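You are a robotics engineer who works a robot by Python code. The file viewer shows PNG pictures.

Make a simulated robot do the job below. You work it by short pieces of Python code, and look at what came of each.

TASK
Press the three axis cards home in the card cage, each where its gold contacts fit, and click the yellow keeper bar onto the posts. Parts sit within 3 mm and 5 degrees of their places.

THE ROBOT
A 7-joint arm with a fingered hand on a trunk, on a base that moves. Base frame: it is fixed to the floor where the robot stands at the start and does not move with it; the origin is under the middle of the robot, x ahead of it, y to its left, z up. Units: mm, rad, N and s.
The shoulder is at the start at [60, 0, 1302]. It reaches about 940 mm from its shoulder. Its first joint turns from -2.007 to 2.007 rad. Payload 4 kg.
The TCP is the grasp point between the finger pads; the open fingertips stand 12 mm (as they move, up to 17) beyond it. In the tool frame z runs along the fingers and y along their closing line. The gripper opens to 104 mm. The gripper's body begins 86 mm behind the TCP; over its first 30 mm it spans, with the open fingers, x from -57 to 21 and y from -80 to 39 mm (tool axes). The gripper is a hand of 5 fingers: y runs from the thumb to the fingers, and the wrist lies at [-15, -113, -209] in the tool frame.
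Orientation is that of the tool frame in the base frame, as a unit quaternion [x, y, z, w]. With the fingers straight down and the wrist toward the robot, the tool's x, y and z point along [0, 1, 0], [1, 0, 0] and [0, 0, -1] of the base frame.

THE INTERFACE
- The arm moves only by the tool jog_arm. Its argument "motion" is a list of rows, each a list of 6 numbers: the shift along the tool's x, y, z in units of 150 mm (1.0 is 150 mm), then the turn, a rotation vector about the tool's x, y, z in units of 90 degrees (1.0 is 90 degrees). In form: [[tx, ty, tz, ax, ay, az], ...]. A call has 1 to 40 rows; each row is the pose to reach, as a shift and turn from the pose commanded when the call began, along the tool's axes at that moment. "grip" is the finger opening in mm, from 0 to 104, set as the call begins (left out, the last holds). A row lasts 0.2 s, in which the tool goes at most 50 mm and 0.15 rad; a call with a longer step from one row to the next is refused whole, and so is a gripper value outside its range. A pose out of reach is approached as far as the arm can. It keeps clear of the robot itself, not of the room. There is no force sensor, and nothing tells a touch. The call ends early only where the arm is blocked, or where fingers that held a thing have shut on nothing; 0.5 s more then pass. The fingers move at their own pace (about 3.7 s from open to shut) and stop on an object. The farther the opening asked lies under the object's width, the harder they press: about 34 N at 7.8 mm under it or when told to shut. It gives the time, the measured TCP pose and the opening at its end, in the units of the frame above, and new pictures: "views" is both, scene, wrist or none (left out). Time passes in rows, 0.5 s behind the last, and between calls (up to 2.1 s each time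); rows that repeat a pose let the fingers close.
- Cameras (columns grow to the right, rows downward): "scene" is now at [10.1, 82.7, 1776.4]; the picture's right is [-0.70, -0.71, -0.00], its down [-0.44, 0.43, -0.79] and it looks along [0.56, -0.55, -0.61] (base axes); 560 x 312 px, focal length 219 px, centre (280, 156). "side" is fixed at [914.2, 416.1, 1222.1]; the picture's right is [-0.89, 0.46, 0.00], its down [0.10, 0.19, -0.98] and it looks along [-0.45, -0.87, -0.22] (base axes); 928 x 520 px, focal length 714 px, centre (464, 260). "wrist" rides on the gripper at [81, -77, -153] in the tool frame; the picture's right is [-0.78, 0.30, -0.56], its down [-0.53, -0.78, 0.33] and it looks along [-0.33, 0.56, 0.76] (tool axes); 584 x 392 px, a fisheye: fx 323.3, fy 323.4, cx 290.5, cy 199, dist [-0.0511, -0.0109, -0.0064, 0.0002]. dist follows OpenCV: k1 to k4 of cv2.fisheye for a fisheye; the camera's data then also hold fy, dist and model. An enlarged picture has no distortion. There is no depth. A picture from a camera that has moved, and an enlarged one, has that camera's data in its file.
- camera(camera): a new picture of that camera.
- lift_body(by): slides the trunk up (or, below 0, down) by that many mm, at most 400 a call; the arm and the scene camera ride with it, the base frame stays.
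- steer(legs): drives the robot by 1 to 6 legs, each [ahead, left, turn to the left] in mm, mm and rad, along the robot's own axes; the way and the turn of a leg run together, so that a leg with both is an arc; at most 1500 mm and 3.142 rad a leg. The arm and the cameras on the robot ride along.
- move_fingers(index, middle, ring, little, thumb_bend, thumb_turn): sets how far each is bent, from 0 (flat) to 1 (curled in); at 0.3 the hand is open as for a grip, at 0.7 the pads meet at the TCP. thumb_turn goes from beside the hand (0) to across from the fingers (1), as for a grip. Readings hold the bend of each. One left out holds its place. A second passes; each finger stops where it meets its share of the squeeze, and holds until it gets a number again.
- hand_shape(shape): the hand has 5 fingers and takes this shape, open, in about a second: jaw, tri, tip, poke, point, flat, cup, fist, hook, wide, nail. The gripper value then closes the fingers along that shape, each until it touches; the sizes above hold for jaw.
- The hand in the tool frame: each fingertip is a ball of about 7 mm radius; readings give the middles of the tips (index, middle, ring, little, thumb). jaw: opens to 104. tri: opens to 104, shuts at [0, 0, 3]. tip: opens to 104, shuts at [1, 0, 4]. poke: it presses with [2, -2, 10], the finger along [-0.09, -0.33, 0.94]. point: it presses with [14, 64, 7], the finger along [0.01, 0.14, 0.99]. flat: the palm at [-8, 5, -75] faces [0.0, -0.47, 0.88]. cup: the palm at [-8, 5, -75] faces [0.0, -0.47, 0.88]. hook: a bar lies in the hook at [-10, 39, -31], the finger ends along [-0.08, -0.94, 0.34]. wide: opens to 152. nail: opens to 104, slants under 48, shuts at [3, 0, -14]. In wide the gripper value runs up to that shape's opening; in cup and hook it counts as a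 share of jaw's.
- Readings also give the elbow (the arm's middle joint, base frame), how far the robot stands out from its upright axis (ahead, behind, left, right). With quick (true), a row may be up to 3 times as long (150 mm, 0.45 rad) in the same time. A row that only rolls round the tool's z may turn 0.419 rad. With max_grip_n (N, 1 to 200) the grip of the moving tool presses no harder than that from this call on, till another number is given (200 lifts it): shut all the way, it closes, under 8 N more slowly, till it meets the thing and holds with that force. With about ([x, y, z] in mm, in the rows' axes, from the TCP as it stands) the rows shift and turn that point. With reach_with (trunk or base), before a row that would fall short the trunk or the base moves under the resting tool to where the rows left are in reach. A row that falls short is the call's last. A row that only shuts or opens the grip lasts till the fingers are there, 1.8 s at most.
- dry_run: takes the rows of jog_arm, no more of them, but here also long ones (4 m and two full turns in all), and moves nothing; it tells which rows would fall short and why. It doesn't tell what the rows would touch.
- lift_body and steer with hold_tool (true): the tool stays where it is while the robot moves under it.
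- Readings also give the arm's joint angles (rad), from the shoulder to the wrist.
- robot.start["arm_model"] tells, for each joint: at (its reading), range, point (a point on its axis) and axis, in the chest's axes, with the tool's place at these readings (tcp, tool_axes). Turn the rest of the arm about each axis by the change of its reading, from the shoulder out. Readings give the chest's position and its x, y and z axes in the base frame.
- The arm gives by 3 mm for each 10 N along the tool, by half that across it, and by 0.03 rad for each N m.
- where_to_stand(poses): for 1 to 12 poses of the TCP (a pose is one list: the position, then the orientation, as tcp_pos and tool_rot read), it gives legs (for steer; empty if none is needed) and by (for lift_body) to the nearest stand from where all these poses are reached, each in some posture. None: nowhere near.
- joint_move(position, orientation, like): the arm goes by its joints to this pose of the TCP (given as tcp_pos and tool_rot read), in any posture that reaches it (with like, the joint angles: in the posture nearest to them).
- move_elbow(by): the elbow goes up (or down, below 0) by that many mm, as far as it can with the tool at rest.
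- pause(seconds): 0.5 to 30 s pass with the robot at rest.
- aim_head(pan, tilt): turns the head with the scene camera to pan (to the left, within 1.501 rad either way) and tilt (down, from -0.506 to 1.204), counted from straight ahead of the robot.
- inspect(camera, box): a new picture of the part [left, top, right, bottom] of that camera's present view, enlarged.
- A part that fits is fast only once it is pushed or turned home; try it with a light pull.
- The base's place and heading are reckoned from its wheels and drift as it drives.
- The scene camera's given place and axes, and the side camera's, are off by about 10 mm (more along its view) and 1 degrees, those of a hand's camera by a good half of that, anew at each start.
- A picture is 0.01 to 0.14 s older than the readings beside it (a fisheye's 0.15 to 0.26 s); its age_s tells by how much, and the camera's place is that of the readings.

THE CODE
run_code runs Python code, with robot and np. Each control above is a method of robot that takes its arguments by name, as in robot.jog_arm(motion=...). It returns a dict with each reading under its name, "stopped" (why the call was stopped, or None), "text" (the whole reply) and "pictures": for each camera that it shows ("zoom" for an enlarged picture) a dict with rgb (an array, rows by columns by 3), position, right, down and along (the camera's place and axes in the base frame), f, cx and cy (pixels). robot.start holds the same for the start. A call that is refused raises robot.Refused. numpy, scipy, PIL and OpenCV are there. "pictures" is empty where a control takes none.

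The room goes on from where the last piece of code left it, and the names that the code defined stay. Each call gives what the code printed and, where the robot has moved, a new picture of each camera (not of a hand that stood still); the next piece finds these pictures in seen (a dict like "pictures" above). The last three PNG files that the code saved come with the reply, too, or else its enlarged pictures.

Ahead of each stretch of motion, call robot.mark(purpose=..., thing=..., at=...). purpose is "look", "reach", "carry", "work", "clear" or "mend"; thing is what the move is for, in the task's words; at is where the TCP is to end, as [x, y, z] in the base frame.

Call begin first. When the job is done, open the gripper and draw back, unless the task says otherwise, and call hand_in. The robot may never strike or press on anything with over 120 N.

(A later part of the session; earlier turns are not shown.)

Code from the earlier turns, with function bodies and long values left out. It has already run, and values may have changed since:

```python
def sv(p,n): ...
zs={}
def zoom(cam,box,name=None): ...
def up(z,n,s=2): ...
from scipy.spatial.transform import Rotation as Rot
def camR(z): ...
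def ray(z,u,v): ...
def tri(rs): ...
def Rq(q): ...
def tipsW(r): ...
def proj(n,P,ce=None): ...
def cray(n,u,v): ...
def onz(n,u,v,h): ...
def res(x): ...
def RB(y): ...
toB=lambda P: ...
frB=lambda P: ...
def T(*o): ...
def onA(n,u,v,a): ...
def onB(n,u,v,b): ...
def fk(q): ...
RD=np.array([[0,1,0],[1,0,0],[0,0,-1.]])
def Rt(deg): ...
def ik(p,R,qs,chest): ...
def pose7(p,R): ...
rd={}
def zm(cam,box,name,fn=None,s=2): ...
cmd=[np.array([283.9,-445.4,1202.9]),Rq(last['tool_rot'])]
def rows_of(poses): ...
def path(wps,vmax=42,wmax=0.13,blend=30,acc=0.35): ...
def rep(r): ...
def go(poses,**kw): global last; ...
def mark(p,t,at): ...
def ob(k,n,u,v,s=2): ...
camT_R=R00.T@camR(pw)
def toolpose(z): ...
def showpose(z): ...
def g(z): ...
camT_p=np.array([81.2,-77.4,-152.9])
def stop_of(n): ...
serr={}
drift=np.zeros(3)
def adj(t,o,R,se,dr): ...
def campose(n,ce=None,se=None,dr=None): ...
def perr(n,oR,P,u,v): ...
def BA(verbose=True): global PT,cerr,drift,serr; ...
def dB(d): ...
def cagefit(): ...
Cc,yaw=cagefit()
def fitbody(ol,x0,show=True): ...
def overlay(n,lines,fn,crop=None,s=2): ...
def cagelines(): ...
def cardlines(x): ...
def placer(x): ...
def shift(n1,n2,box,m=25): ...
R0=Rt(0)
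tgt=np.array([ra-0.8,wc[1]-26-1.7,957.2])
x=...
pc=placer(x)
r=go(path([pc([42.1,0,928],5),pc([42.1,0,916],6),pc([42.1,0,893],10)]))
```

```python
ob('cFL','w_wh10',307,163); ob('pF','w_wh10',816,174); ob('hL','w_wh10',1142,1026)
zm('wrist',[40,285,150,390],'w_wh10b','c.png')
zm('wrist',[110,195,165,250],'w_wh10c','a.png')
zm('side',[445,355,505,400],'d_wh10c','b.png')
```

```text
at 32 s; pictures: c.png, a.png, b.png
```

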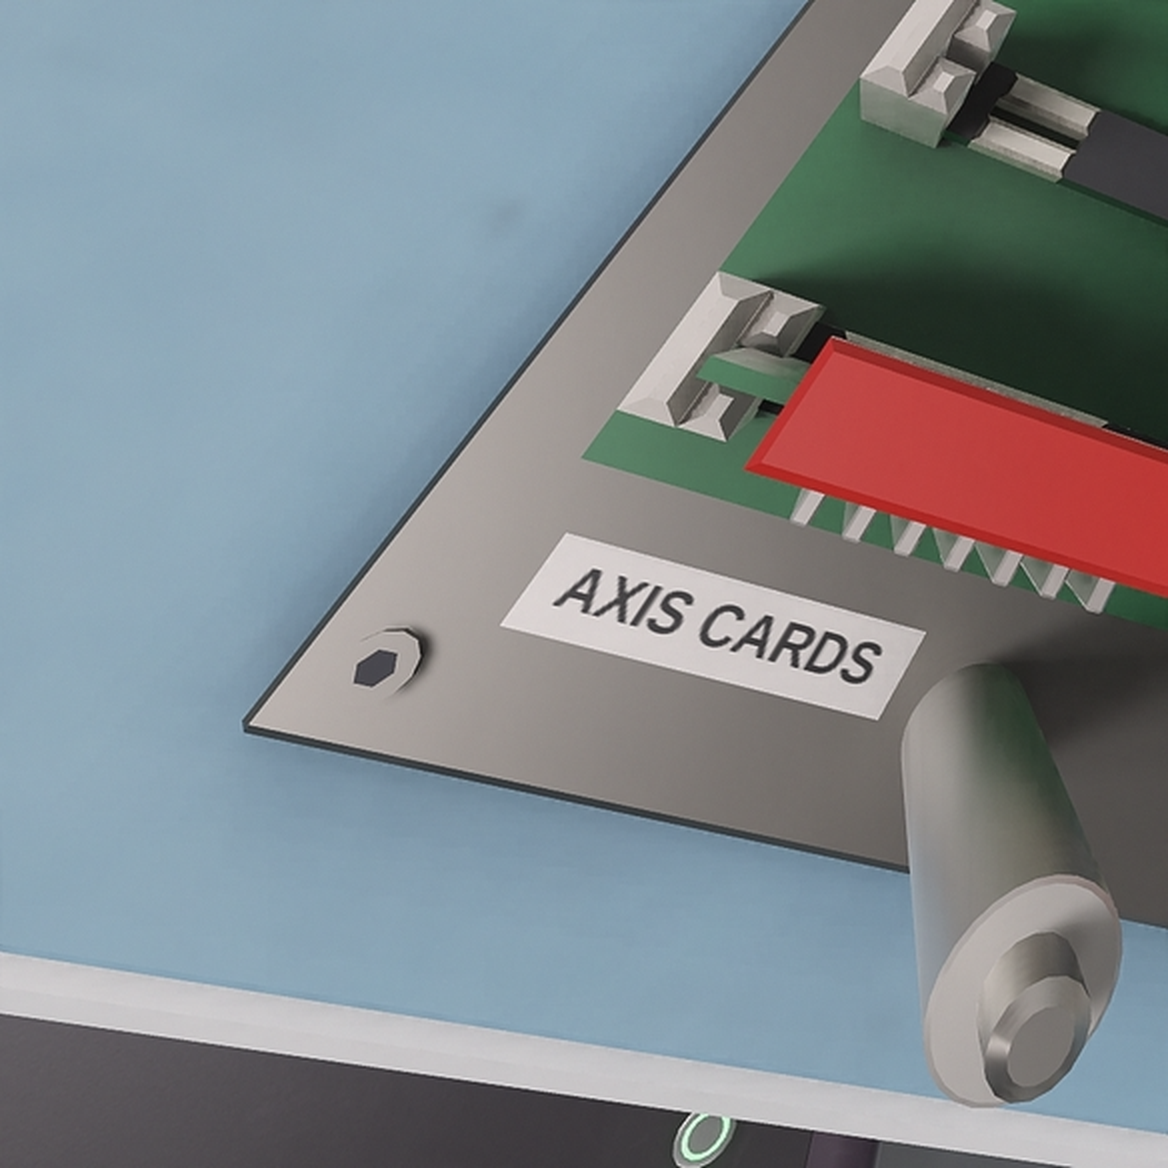

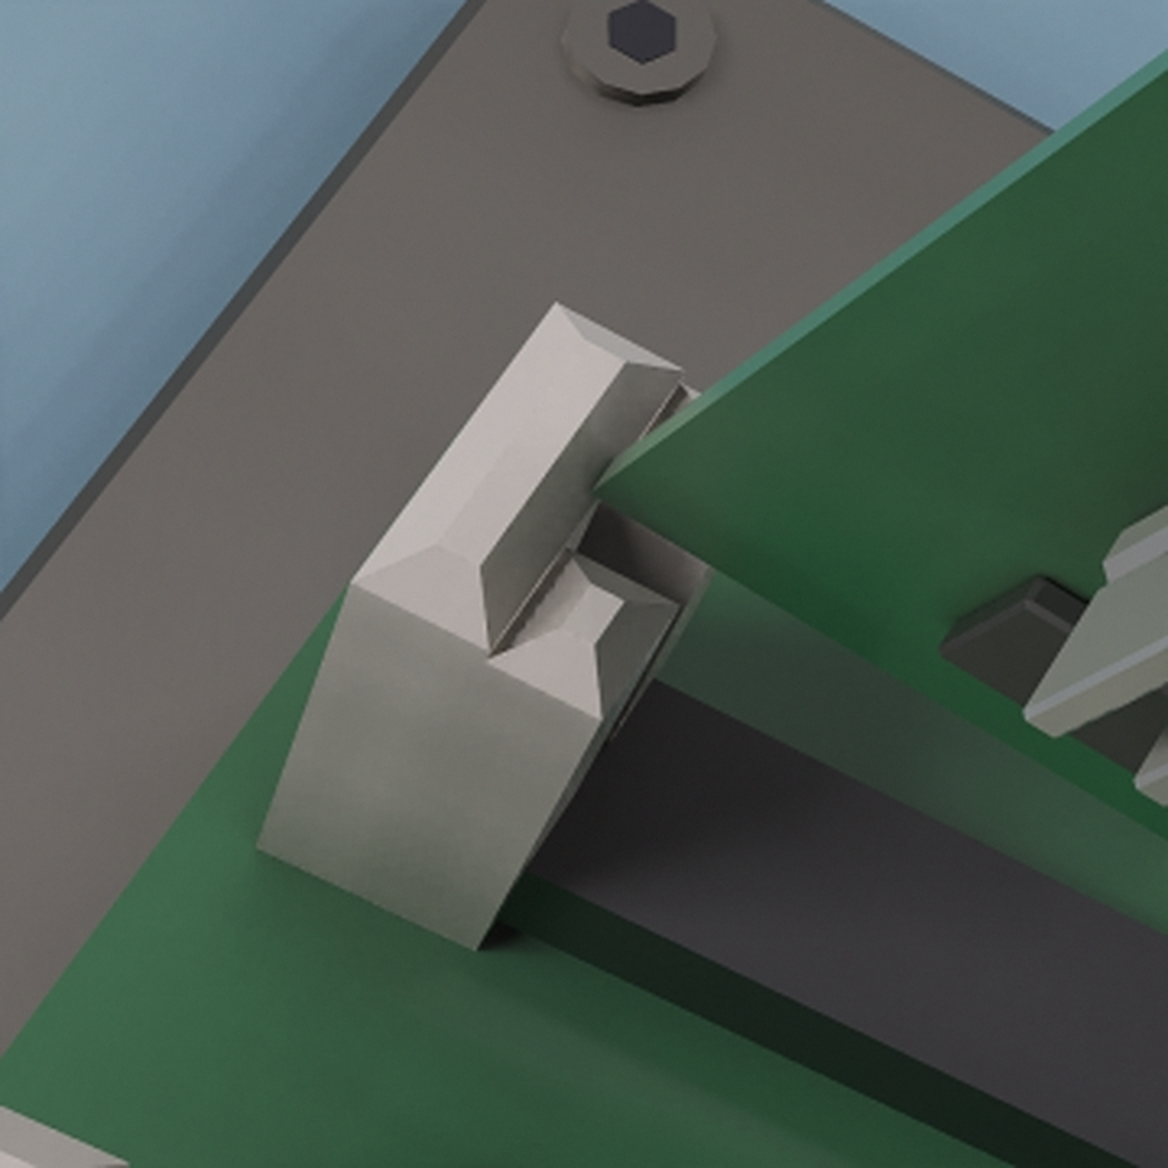

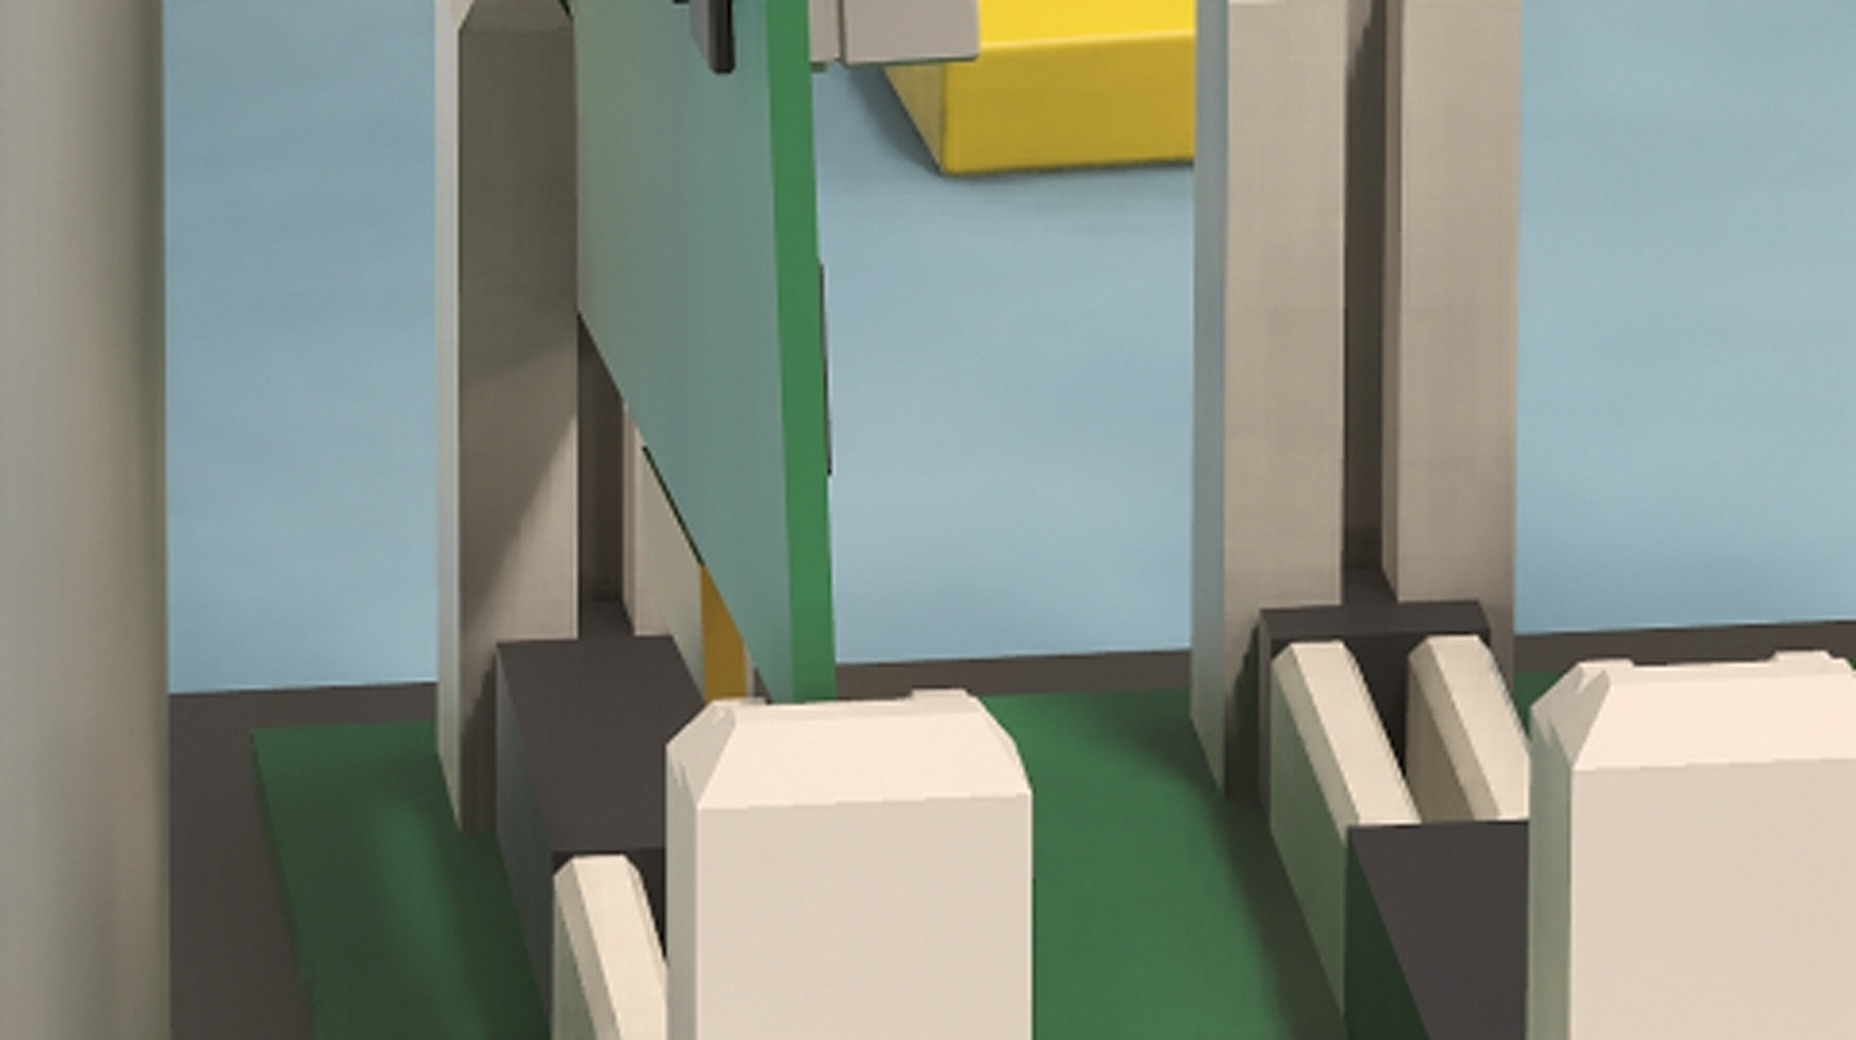

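```python
ob('cNL','w_wh10b',375,668); ob('pN','w_wh10b',1040,1046); ob('cFL','w_wh10c',642,31)
BA()
print(cagefit(),Cc,yaw)
ol9=[('w_wh9',443,187,(1,55,70)),('w_wh9',345,341,(-1,55,0)),('w_wh9',849,606,(-1,-55,0)),('d_wh9',948,360,(1,55,70)),('d_wh9',962,360,(-1,55,70)),('d_wh9',952,806,(1,55,0)),('d_wh9',966,806,(-1,55,0)),('d_wh9',868,560,(1,-55,0))]
x9=fitbody(ol9,[42,0,936,0,0,0])
x10=fitbody([('w_wh10',479,153,(1,55,70)),('w_wh10c',594,489,(-1,55,0)),('w_wh10',512,236,(-6,46,70)),('d_wh10',903,258,(1,55,70)),('d_wh10',917,257,(-1,55,70)),('d_wh10',944,247,(-6,46,70)),('d_wh10',864,251,(6,46,70)),('d_wh10',816,98,(5,-45,84)),('d_wh10',875,95,(-5,-45,84))],[42,0,910,10,0,0])
overlay('w_wh10',cagelines()+cardlines(x10),'a.png',(100,100,1100,900),3)
```

```text
cost 72.7943915425108 
 [[ 0.77 -0.3   0.77  0.31 -0.23 -0.22]
 [ 7.38 -4.99 10.35  0.39 -0.39 -0.8 ]
 [-9.47 -0.42 -8.3   0.14  0.25  0.07]] [ 2.77  0.11 -0.07]
{0.0: array([ 0.23, -0.12,  0.68,  0.01, -0.  , -0.06]), 2.6: array([ 0.18, -0.81,  0.07, -0.02, -0.07,  0.02]), 6.9: array([ 0.5 , -0.84, -0.19, -0.04, -0.01, -0.04]), 10.2: array([-0.44,  0.13, -0.09,  0.02,  0.04, -0.03]), 14.6: array([-0.29,  1.13, -0.58,  0.07,  0.03, -0.  ]), 16.5: array([ 0.46, -0.63,  1.12, -0.03, -0.02, -0.04]), 18.0: array([ 0.03, -0.09, -0.15,  0.  , -0.  ,  0.02]), 24.4: array([-0.15, -0.13,  0.07, -0.02,  0.  , -0.03]), 29.7: array([ 0.4 ,  0.91, -0.29,  0.05, -0.11,  0.08]), 32.0: array([-0.33,  0.31, -0.06, -0.02,  0.12,  0.13])} {0.0: array([-0.04,  0.2 ,  0.01]), 2.6: array([-0.12,  0.1 , -0.19]), 6.9: array([-0.46,  0.07,  0.03])}
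cNL [-85.92  70.51 870.68] [0.54 0.57 0.57]
cNR [-85.83 -71.03 870.71] [0.46 0.57 0.56]
cFR [ 85.57 -71.26 870.7 ] [0.43 0.57 0.56]
cFL [ 85.7   70.63 870.7 ] [0.51 0.6  0.57]
pF [ 77.52  -0.14 979.2 ] [0.45 0.57 0.53]
pN [-78.04  -0.41 979.23] [0.47 0.54 0.53]
rNL [246.07 265.6  867.23] [0.95 0.88 0.6 ]
rNR [ 245.7  -185.58  867.22] [0.49 0.68 0.59]
rFR [ 283.85 -185.56  867.21] [0.53 0.72 0.6 ]
hL [  -3.06 -188.42  869.6 ] [0.45 0.61 0.56]
hR [   8.11 -343.64  869.57] [0.59 0.74 0.57]
redTNL [255.06 -64.24 959.72] [0.55 0.73 0.63]
redTFR [ 265.51 -155.68  959.97] [0.55 0.75 0.6 ]
whTNL [255.33  85.28 959.45] [0.65 0.77 0.66]
whTFR [265.6   -5.5  960.26] [0.54 0.74 0.61]
blTFR [273.79 143.84 960.05] [0.71 0.82 0.64]
blTNL [262.7  234.77 959.76] [0.93 1.04 0.71]
redTFL [265.19 -64.89 960.11] [0.58 0.89 0.68]
[('pN', 'd_top', np.float64(3.4)), ('redTNL', 's_rack', np.float64(3.8)), ('whTNL', 's_rack', np.float64(3.2))]
(array([ 520.04, -269.93,    0.  ]), np.float64(-0.3659380070493101)) [ 520.3  -269.73    0.  ] -0.366096010198585
pose (bench) [ 38.9   -2.32 935.17  -1.16   0.83   0.41] res [0.27 0.27 0.61 0.32 0.42 0.43 0.34 0.68]
pose (bench) [ 43.08   1.47 909.45  10.05   0.8   -0.66] res [0.04 0.16 0.13 0.07 0.05 0.12 0.06 0.13 0.08]
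at 32 s; pictures: a.png
```

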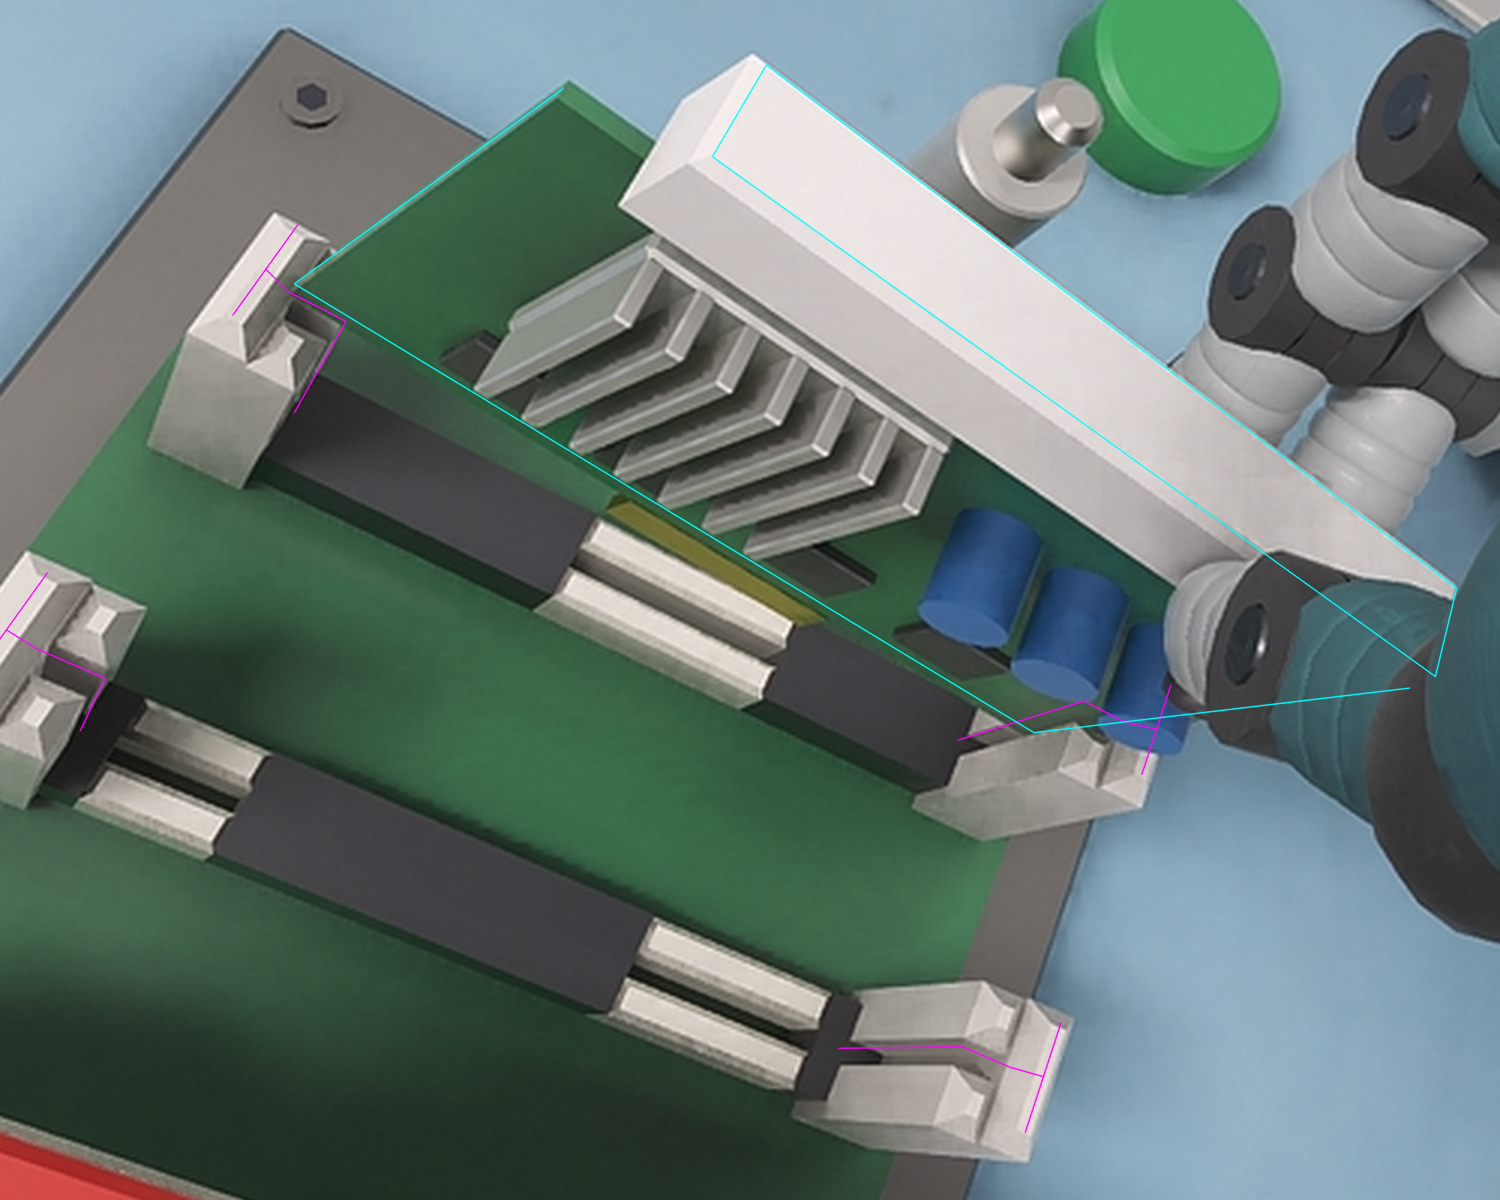

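```python
def tooladj(n):
    z=zs[n]; o,R=adj(stop_of(n),np.array(z['position']),camR(z),serr,drift); R=R@camT_R.T; return o-R@camT_p,R
def bodyW(x): return frB(x[:3]),RB(yaw)@Rot.from_rotvec(np.radians(x[3:6])).as_matrix()
pt,Rtl=tooladj('w_wh10'); pb,Rb=bodyW(x10)
rel=(Rb.T@(pt-pb),Rb.T@Rtl); print('tool in card',rel[0])
off=RB(yaw)@np.array([0,1.6,0.8])
def tfor(x,v=None):
    pb,Rb=bodyW(np.array(x,float)); return (pb+Rb@rel[0]-off,Rb@rel[1])+((v,) if v else ())
wps=[tfor(x10,6)]
for th,zc in [(6.5,920.5),(3,923),(0,926)]:
    f=th/10
    wps.append(tfor([42+1.08*f,55*(1-np.cos(np.radians(th)))+0.6*f-0.4*(1-f),zc-55*np.sin(np.radians(th)),th,0.8*f,-0.66*f],7))
pl=path(wps)
d=robot.dry_run(motion=rows_of(pl))['text']; print(len(pl),d)
if d.startswith('every'):
    mark('mend','white axis card',pl[-1][0])
    r=go(pl)
    zm('side',[380,275,560,415],'d_wh11','a.png')
    showpose(zm('wrist',[110,150,340,380],'w_wh11','b.png'))
    zm('wrist',[40,260,170,390],'w_wh11b','c.png')
```

```text
tool in card [  0.65 -23.59  79.24]
8 every row is in reach
fingertips at the last pose, as now bent (base frame): [[562.0, -302.0, 1000.0], [556.0, -318.0, 1003.0], [539.0, -318.0, 1073.0], [533.0, -328.0, 1081.0], [540.0, -304.0, 1002.0]]
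stopped None t 34.5 tcpB [  41.88  -21.51 1005.5 ] cmdB [  42.65  -25.59 1004.44] roterr deg(B) [-0.26 -0.01 -0.12] grip 2.4
 tips [10.1, 9.2, 4.0] [-7.7, 8.6, 3.9] [-0.2, -10.5, 3.4] q [0.166, 0.883, -0.525, 2.091, 2.608, 0.553, -2.625] chest [110.7, -44.8, 1301.2]
tool [  40.68  -23.65 1005.75] rot vs cmd [-0.15  0.1  -0.06]
at 35 s; pictures: scene, wrist, side, a.png, b.png, c.png
```

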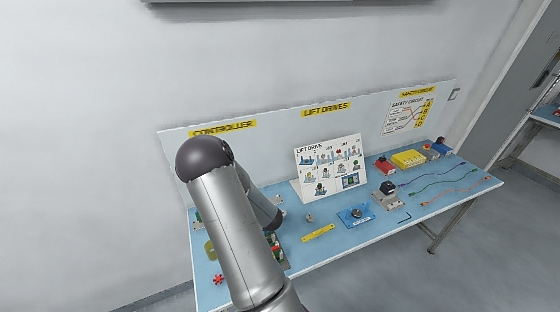

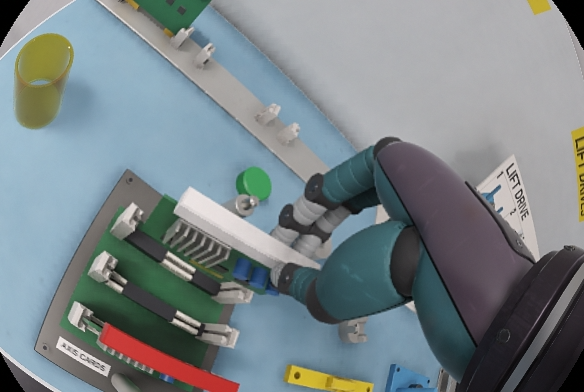

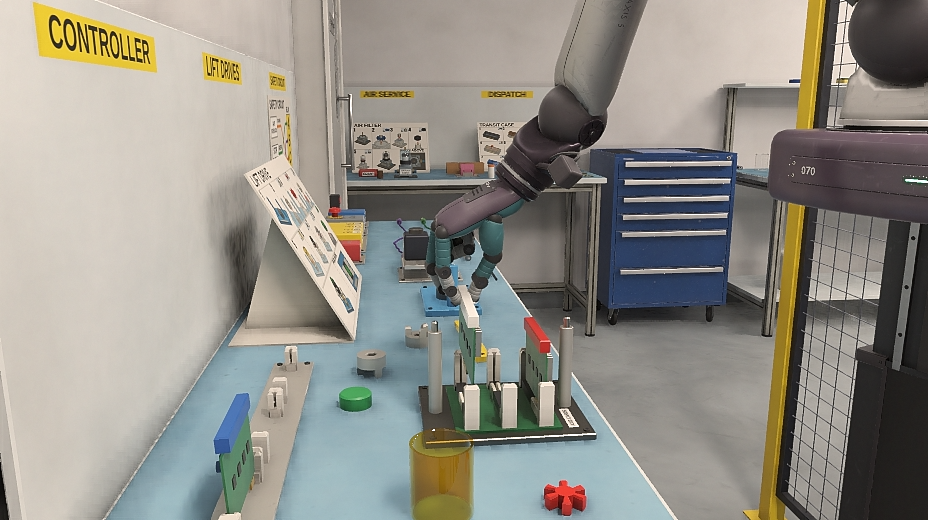

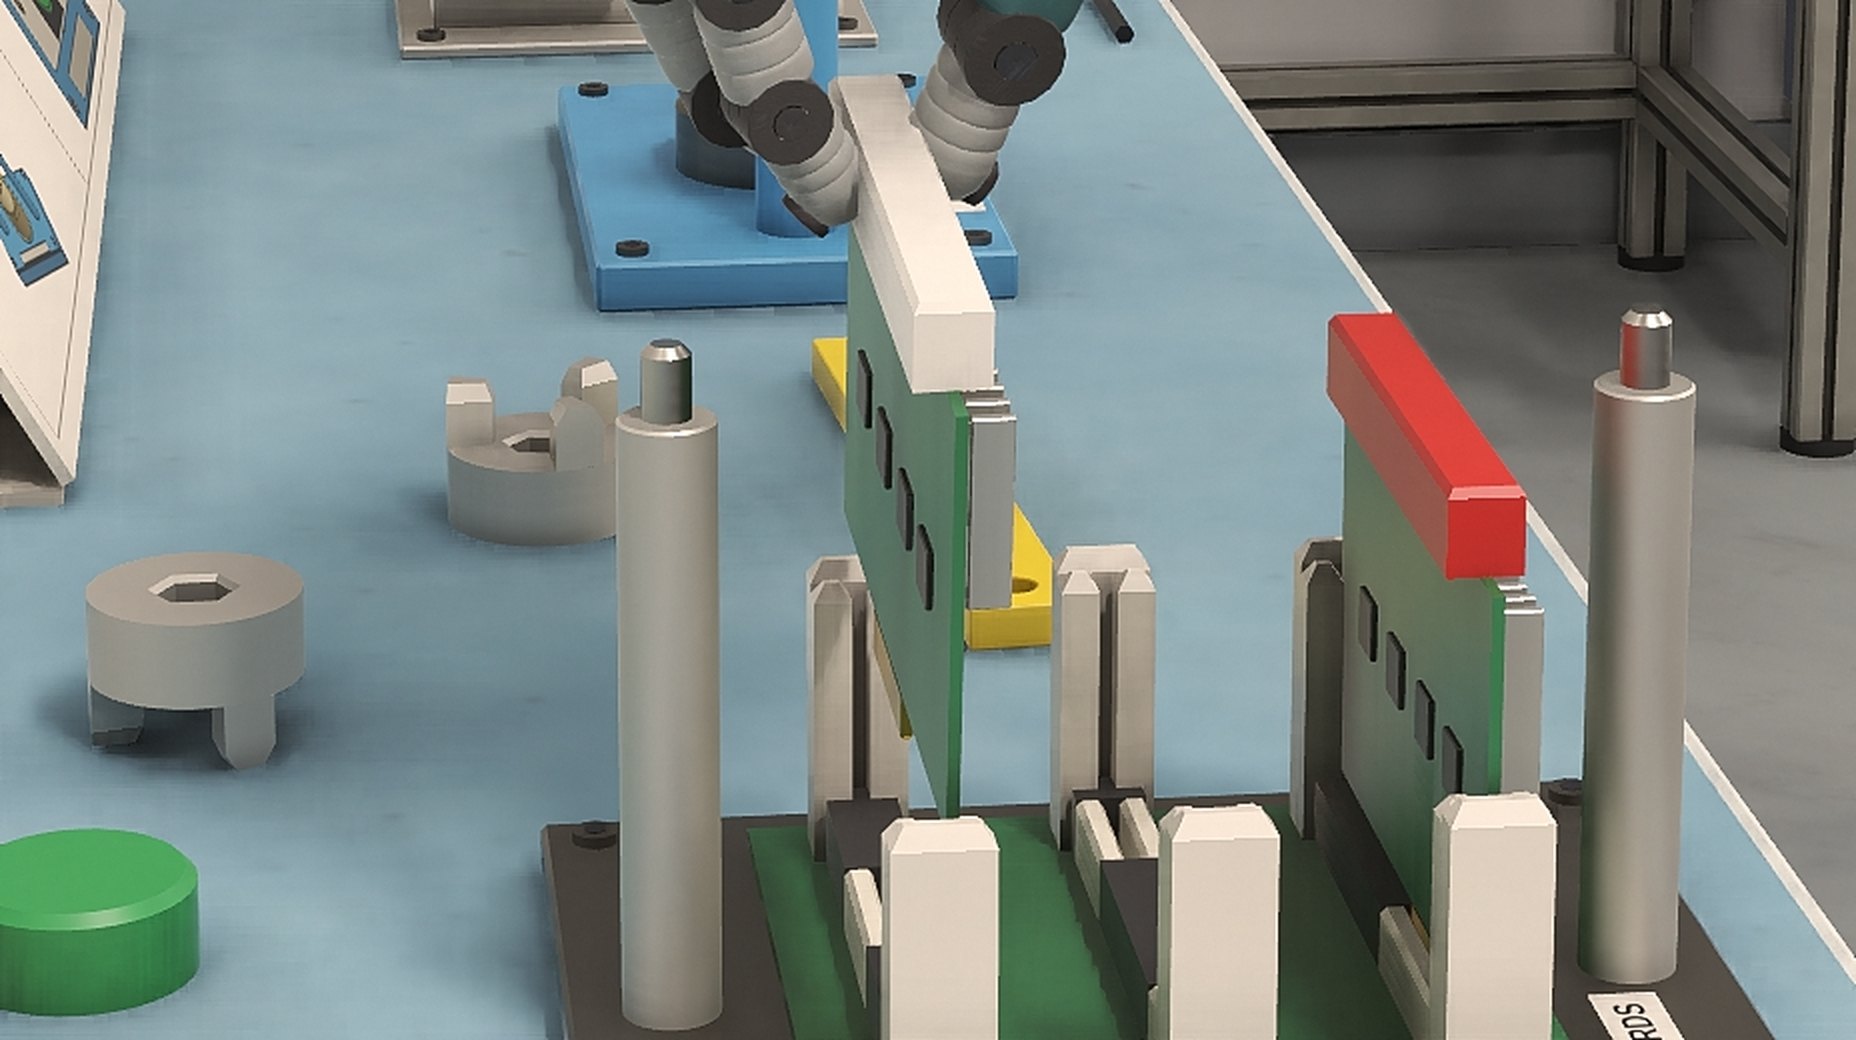

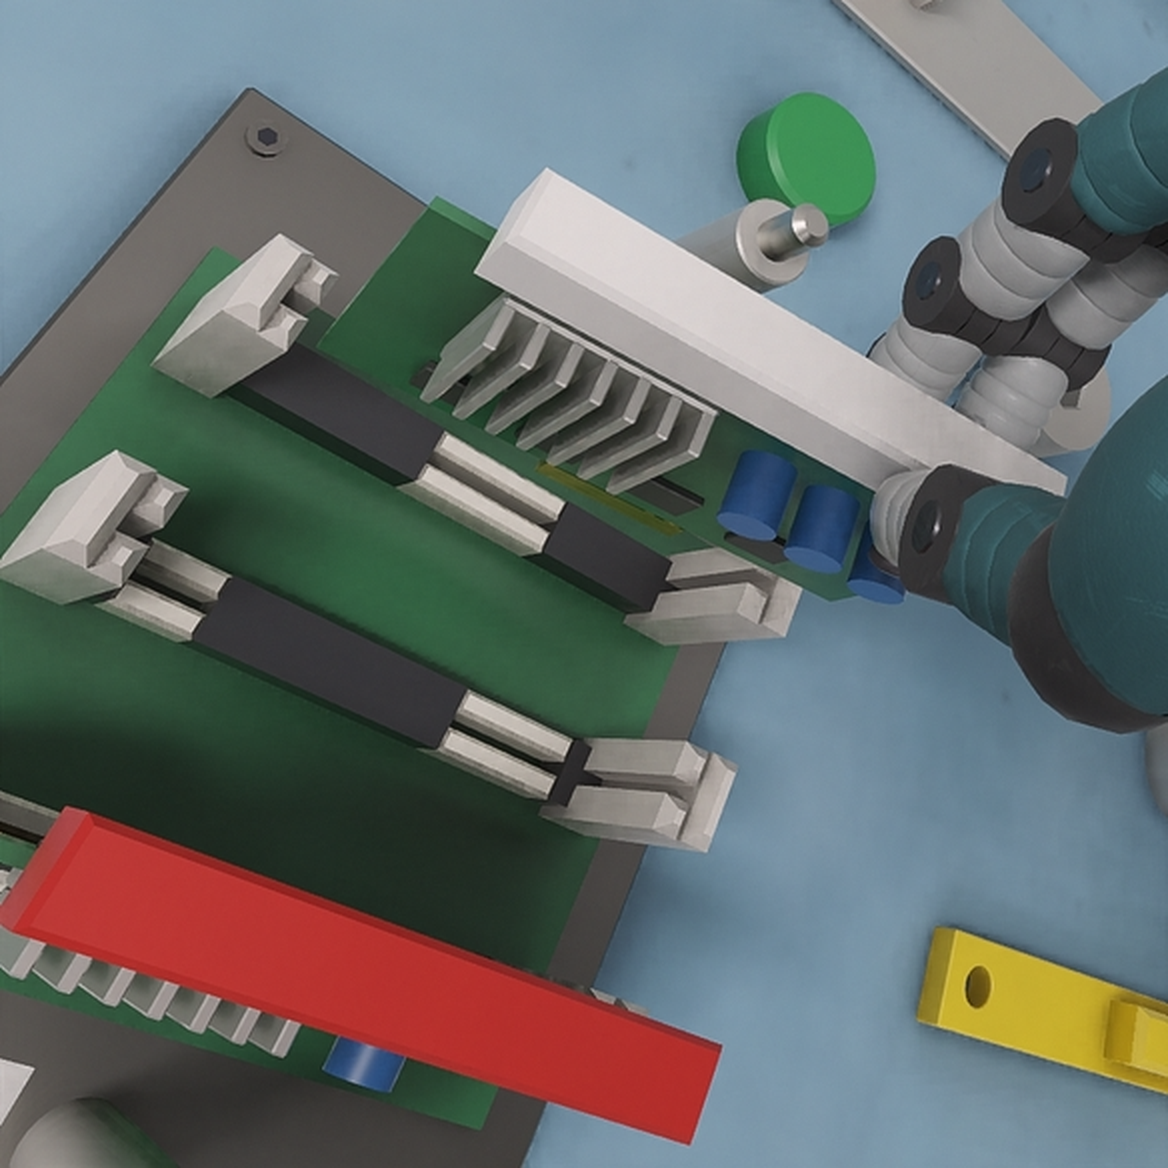

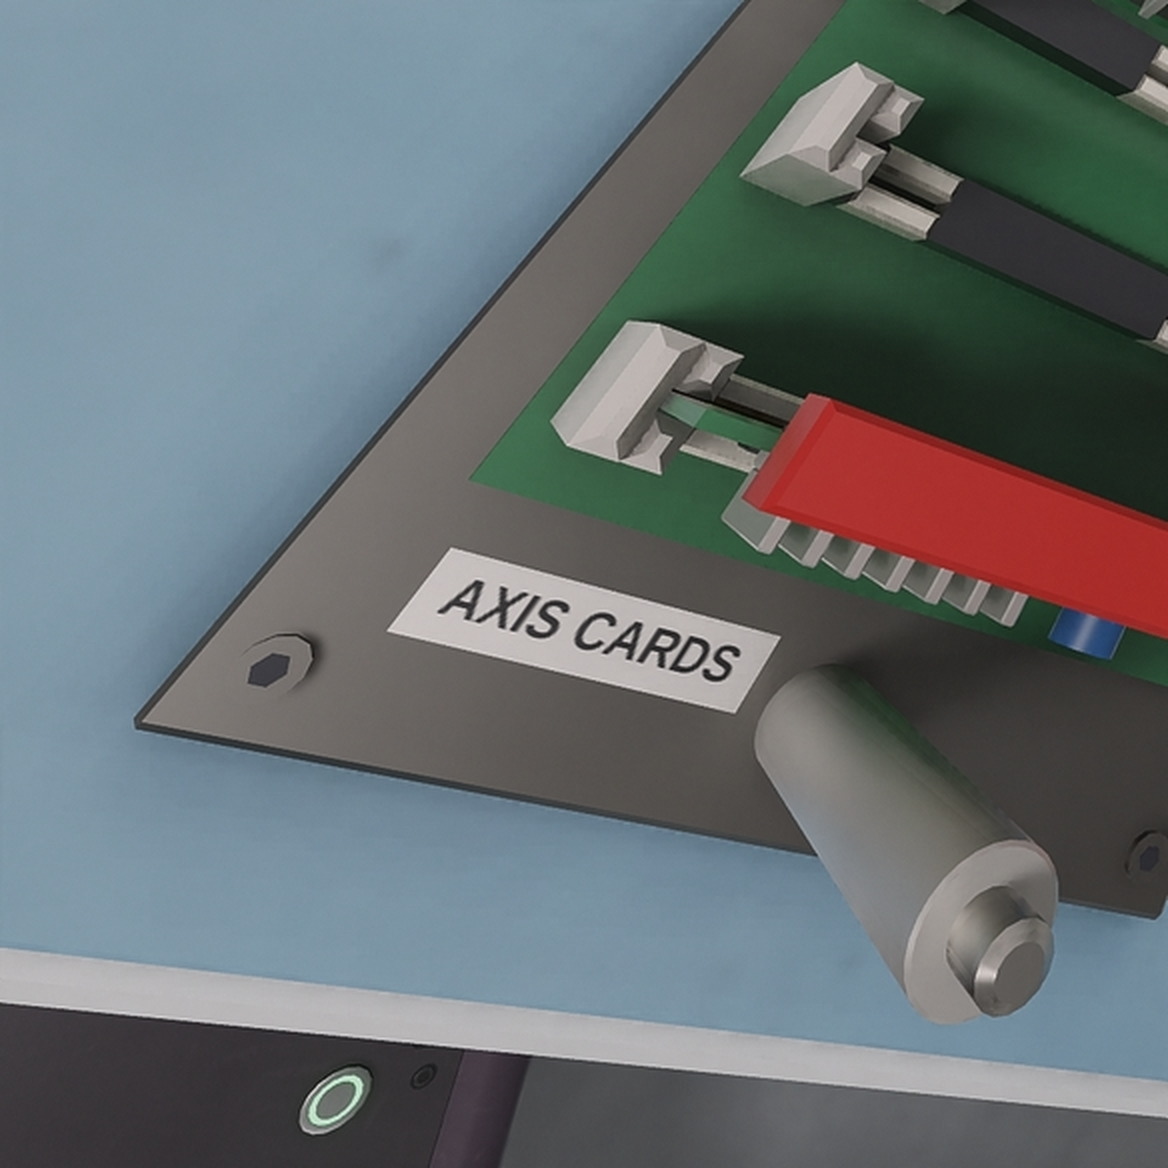

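```python
ob('cFL','w_wh11',267,135); ob('pF','w_wh11',812,225); ob('hL','w_wh11',978,987); ob('cNL','w_wh11b',268,670); ob('pN','w_wh11b',1018,971); ob('cNR','w_wh11b',1149,858)
BA(False)
Cc,yaw=cagefit(); print(Cc,np.degrees(yaw))
x11=fitbody([('w_wh11',437,195,(1,55,70)),('w_wh11',319,344,(-1,55,0)),('w_wh11',832,601,(-1,-55,0)),('w_wh11',474,271,(-6,46,70)),
('d_wh11',954,415,(1,55,70)),('d_wh11',968,415,(-1,55,70)),('d_wh11',913,393,(6,46,70)),('d_wh11',993,390,(-6,46,70)),('d_wh11',837,77,(5,-45,84)),('d_wh11',895,75,(-5,-45,84)),('d_wh11',845,515,(1,-55,0))],[42,0,926,-9,0,0])
for n,xx in (('w_wh9',fitbody(ol9,[42,0,936,0,0,0])),('w_wh11',x11)):
    pt,Rtl=tooladj(n); pb,Rb=bodyW(xx); rel=(Rb.T@(pt-pb),Rb.T@Rtl); print(n,rel[0],np.degrees(Rot.from_matrix(rel[1]@RD.T).as_rotvec()))
print('actual-cmd',toB(pt)-toB(cmd[0]),np.degrees(Rot.from_matrix(Rtl@cmd[1].T).as_rotvec())@RB(yaw))
for n in ('w_red2','w_red3','w_red4','w_red5','w_wh8','w_wh9'): print(n,toB(tooladj(n)[0]),toB(rd[n]['tcp_pos']))
print(np.array(cardlines(x11)[0][0]))
```

```text
[ 519.99 -269.92    0.  ] -20.96008492207762
pose (bench) [ 41.11  -8.72 921.68  -7.39  -0.43   1.81] res [0.06 0.45 0.52 0.21 0.23 0.18 0.37 0.33 0.21 0.47 0.56]
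pose (bench) [ 39.06  -2.04 935.22  -1.16   0.83   0.39] res [0.26 0.26 0.6  0.31 0.42 0.43 0.35 0.68]
w_wh9 [  0.29 -25.42  81.13] [ 1.04 -0.58 -0.3 ]
w_wh11 [  0.44 -25.1   80.9 ] [-1.71 -1.34 -2.36]
actual-cmd [-1.31  2.13  0.7 ] [-0.14  0.08 -0.05]
w_red2 [258.19 -93.52 992.44] [258.38 -93.01 993.8 ]
w_red3 [262.26 -94.94 957.73] [261.72 -94.73 959.1 ]
w_red4 [ -41.88   16.96 1017.19] [ -41.57   16.87 1017.1 ]
w_red5 [-41.79  14.15 975.96] [-41.62  14.49 974.4 ]
w_wh8 [264.21  15.79 957.42] [264.09  15.09 958.1 ]
w_wh9 [  40.7   -25.8  1016.84] [  38.8   -26.88 1015.8 ]
[[ 38.73  54.79 984.02]
 [ 39.4   45.8  914.6 ]
 [ 42.82 -63.24 928.77]
 [ 42.15 -54.24 998.18]]
at 35 s; pictures: none, as the robot has not moved
```

```python
off=RB(yaw)@np.array([-0.6,1.9,0.8])
xa=x11.copy(); xa[2]+=12
pl=path([tfor(xa,7),tfor([42,-0.4,930,0,0,0],7),tfor([42,-0.4,925,0,0,0],4)],wmax=0.06)
r=go(pl)
zm('side',[400,280,560,400],'d_wh12','a.png')
showpose(zm('wrist',[110,150,340,380],'w_wh12','b.png'))
zm('wrist',[40,260,170,390],'w_wh12b','c.png')
```

```text
stopped None t 36.5 tcpB [  42.42  -25.71 1007.2 ] cmdB [  43.04  -27.4  1005.1 ] roterr deg(B) [ 0.09 -0.2  -0.03] grip 1.7
 tips [9.0, 9.0, 4.1] [-7.7, 8.6, 3.9] [-0.2, -10.5, 3.4] q [0.227, 0.887, -0.543, 2.061, 2.37, 0.611, -2.358] chest [109.8, -44.4, 1300.8]
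tool [  43.18  -26.07 1007.04] rot vs cmd [ 0.12 -0.06  0.05]
at 37 s; pictures: scene, wrist, side, a.png, b.png, c.png
```

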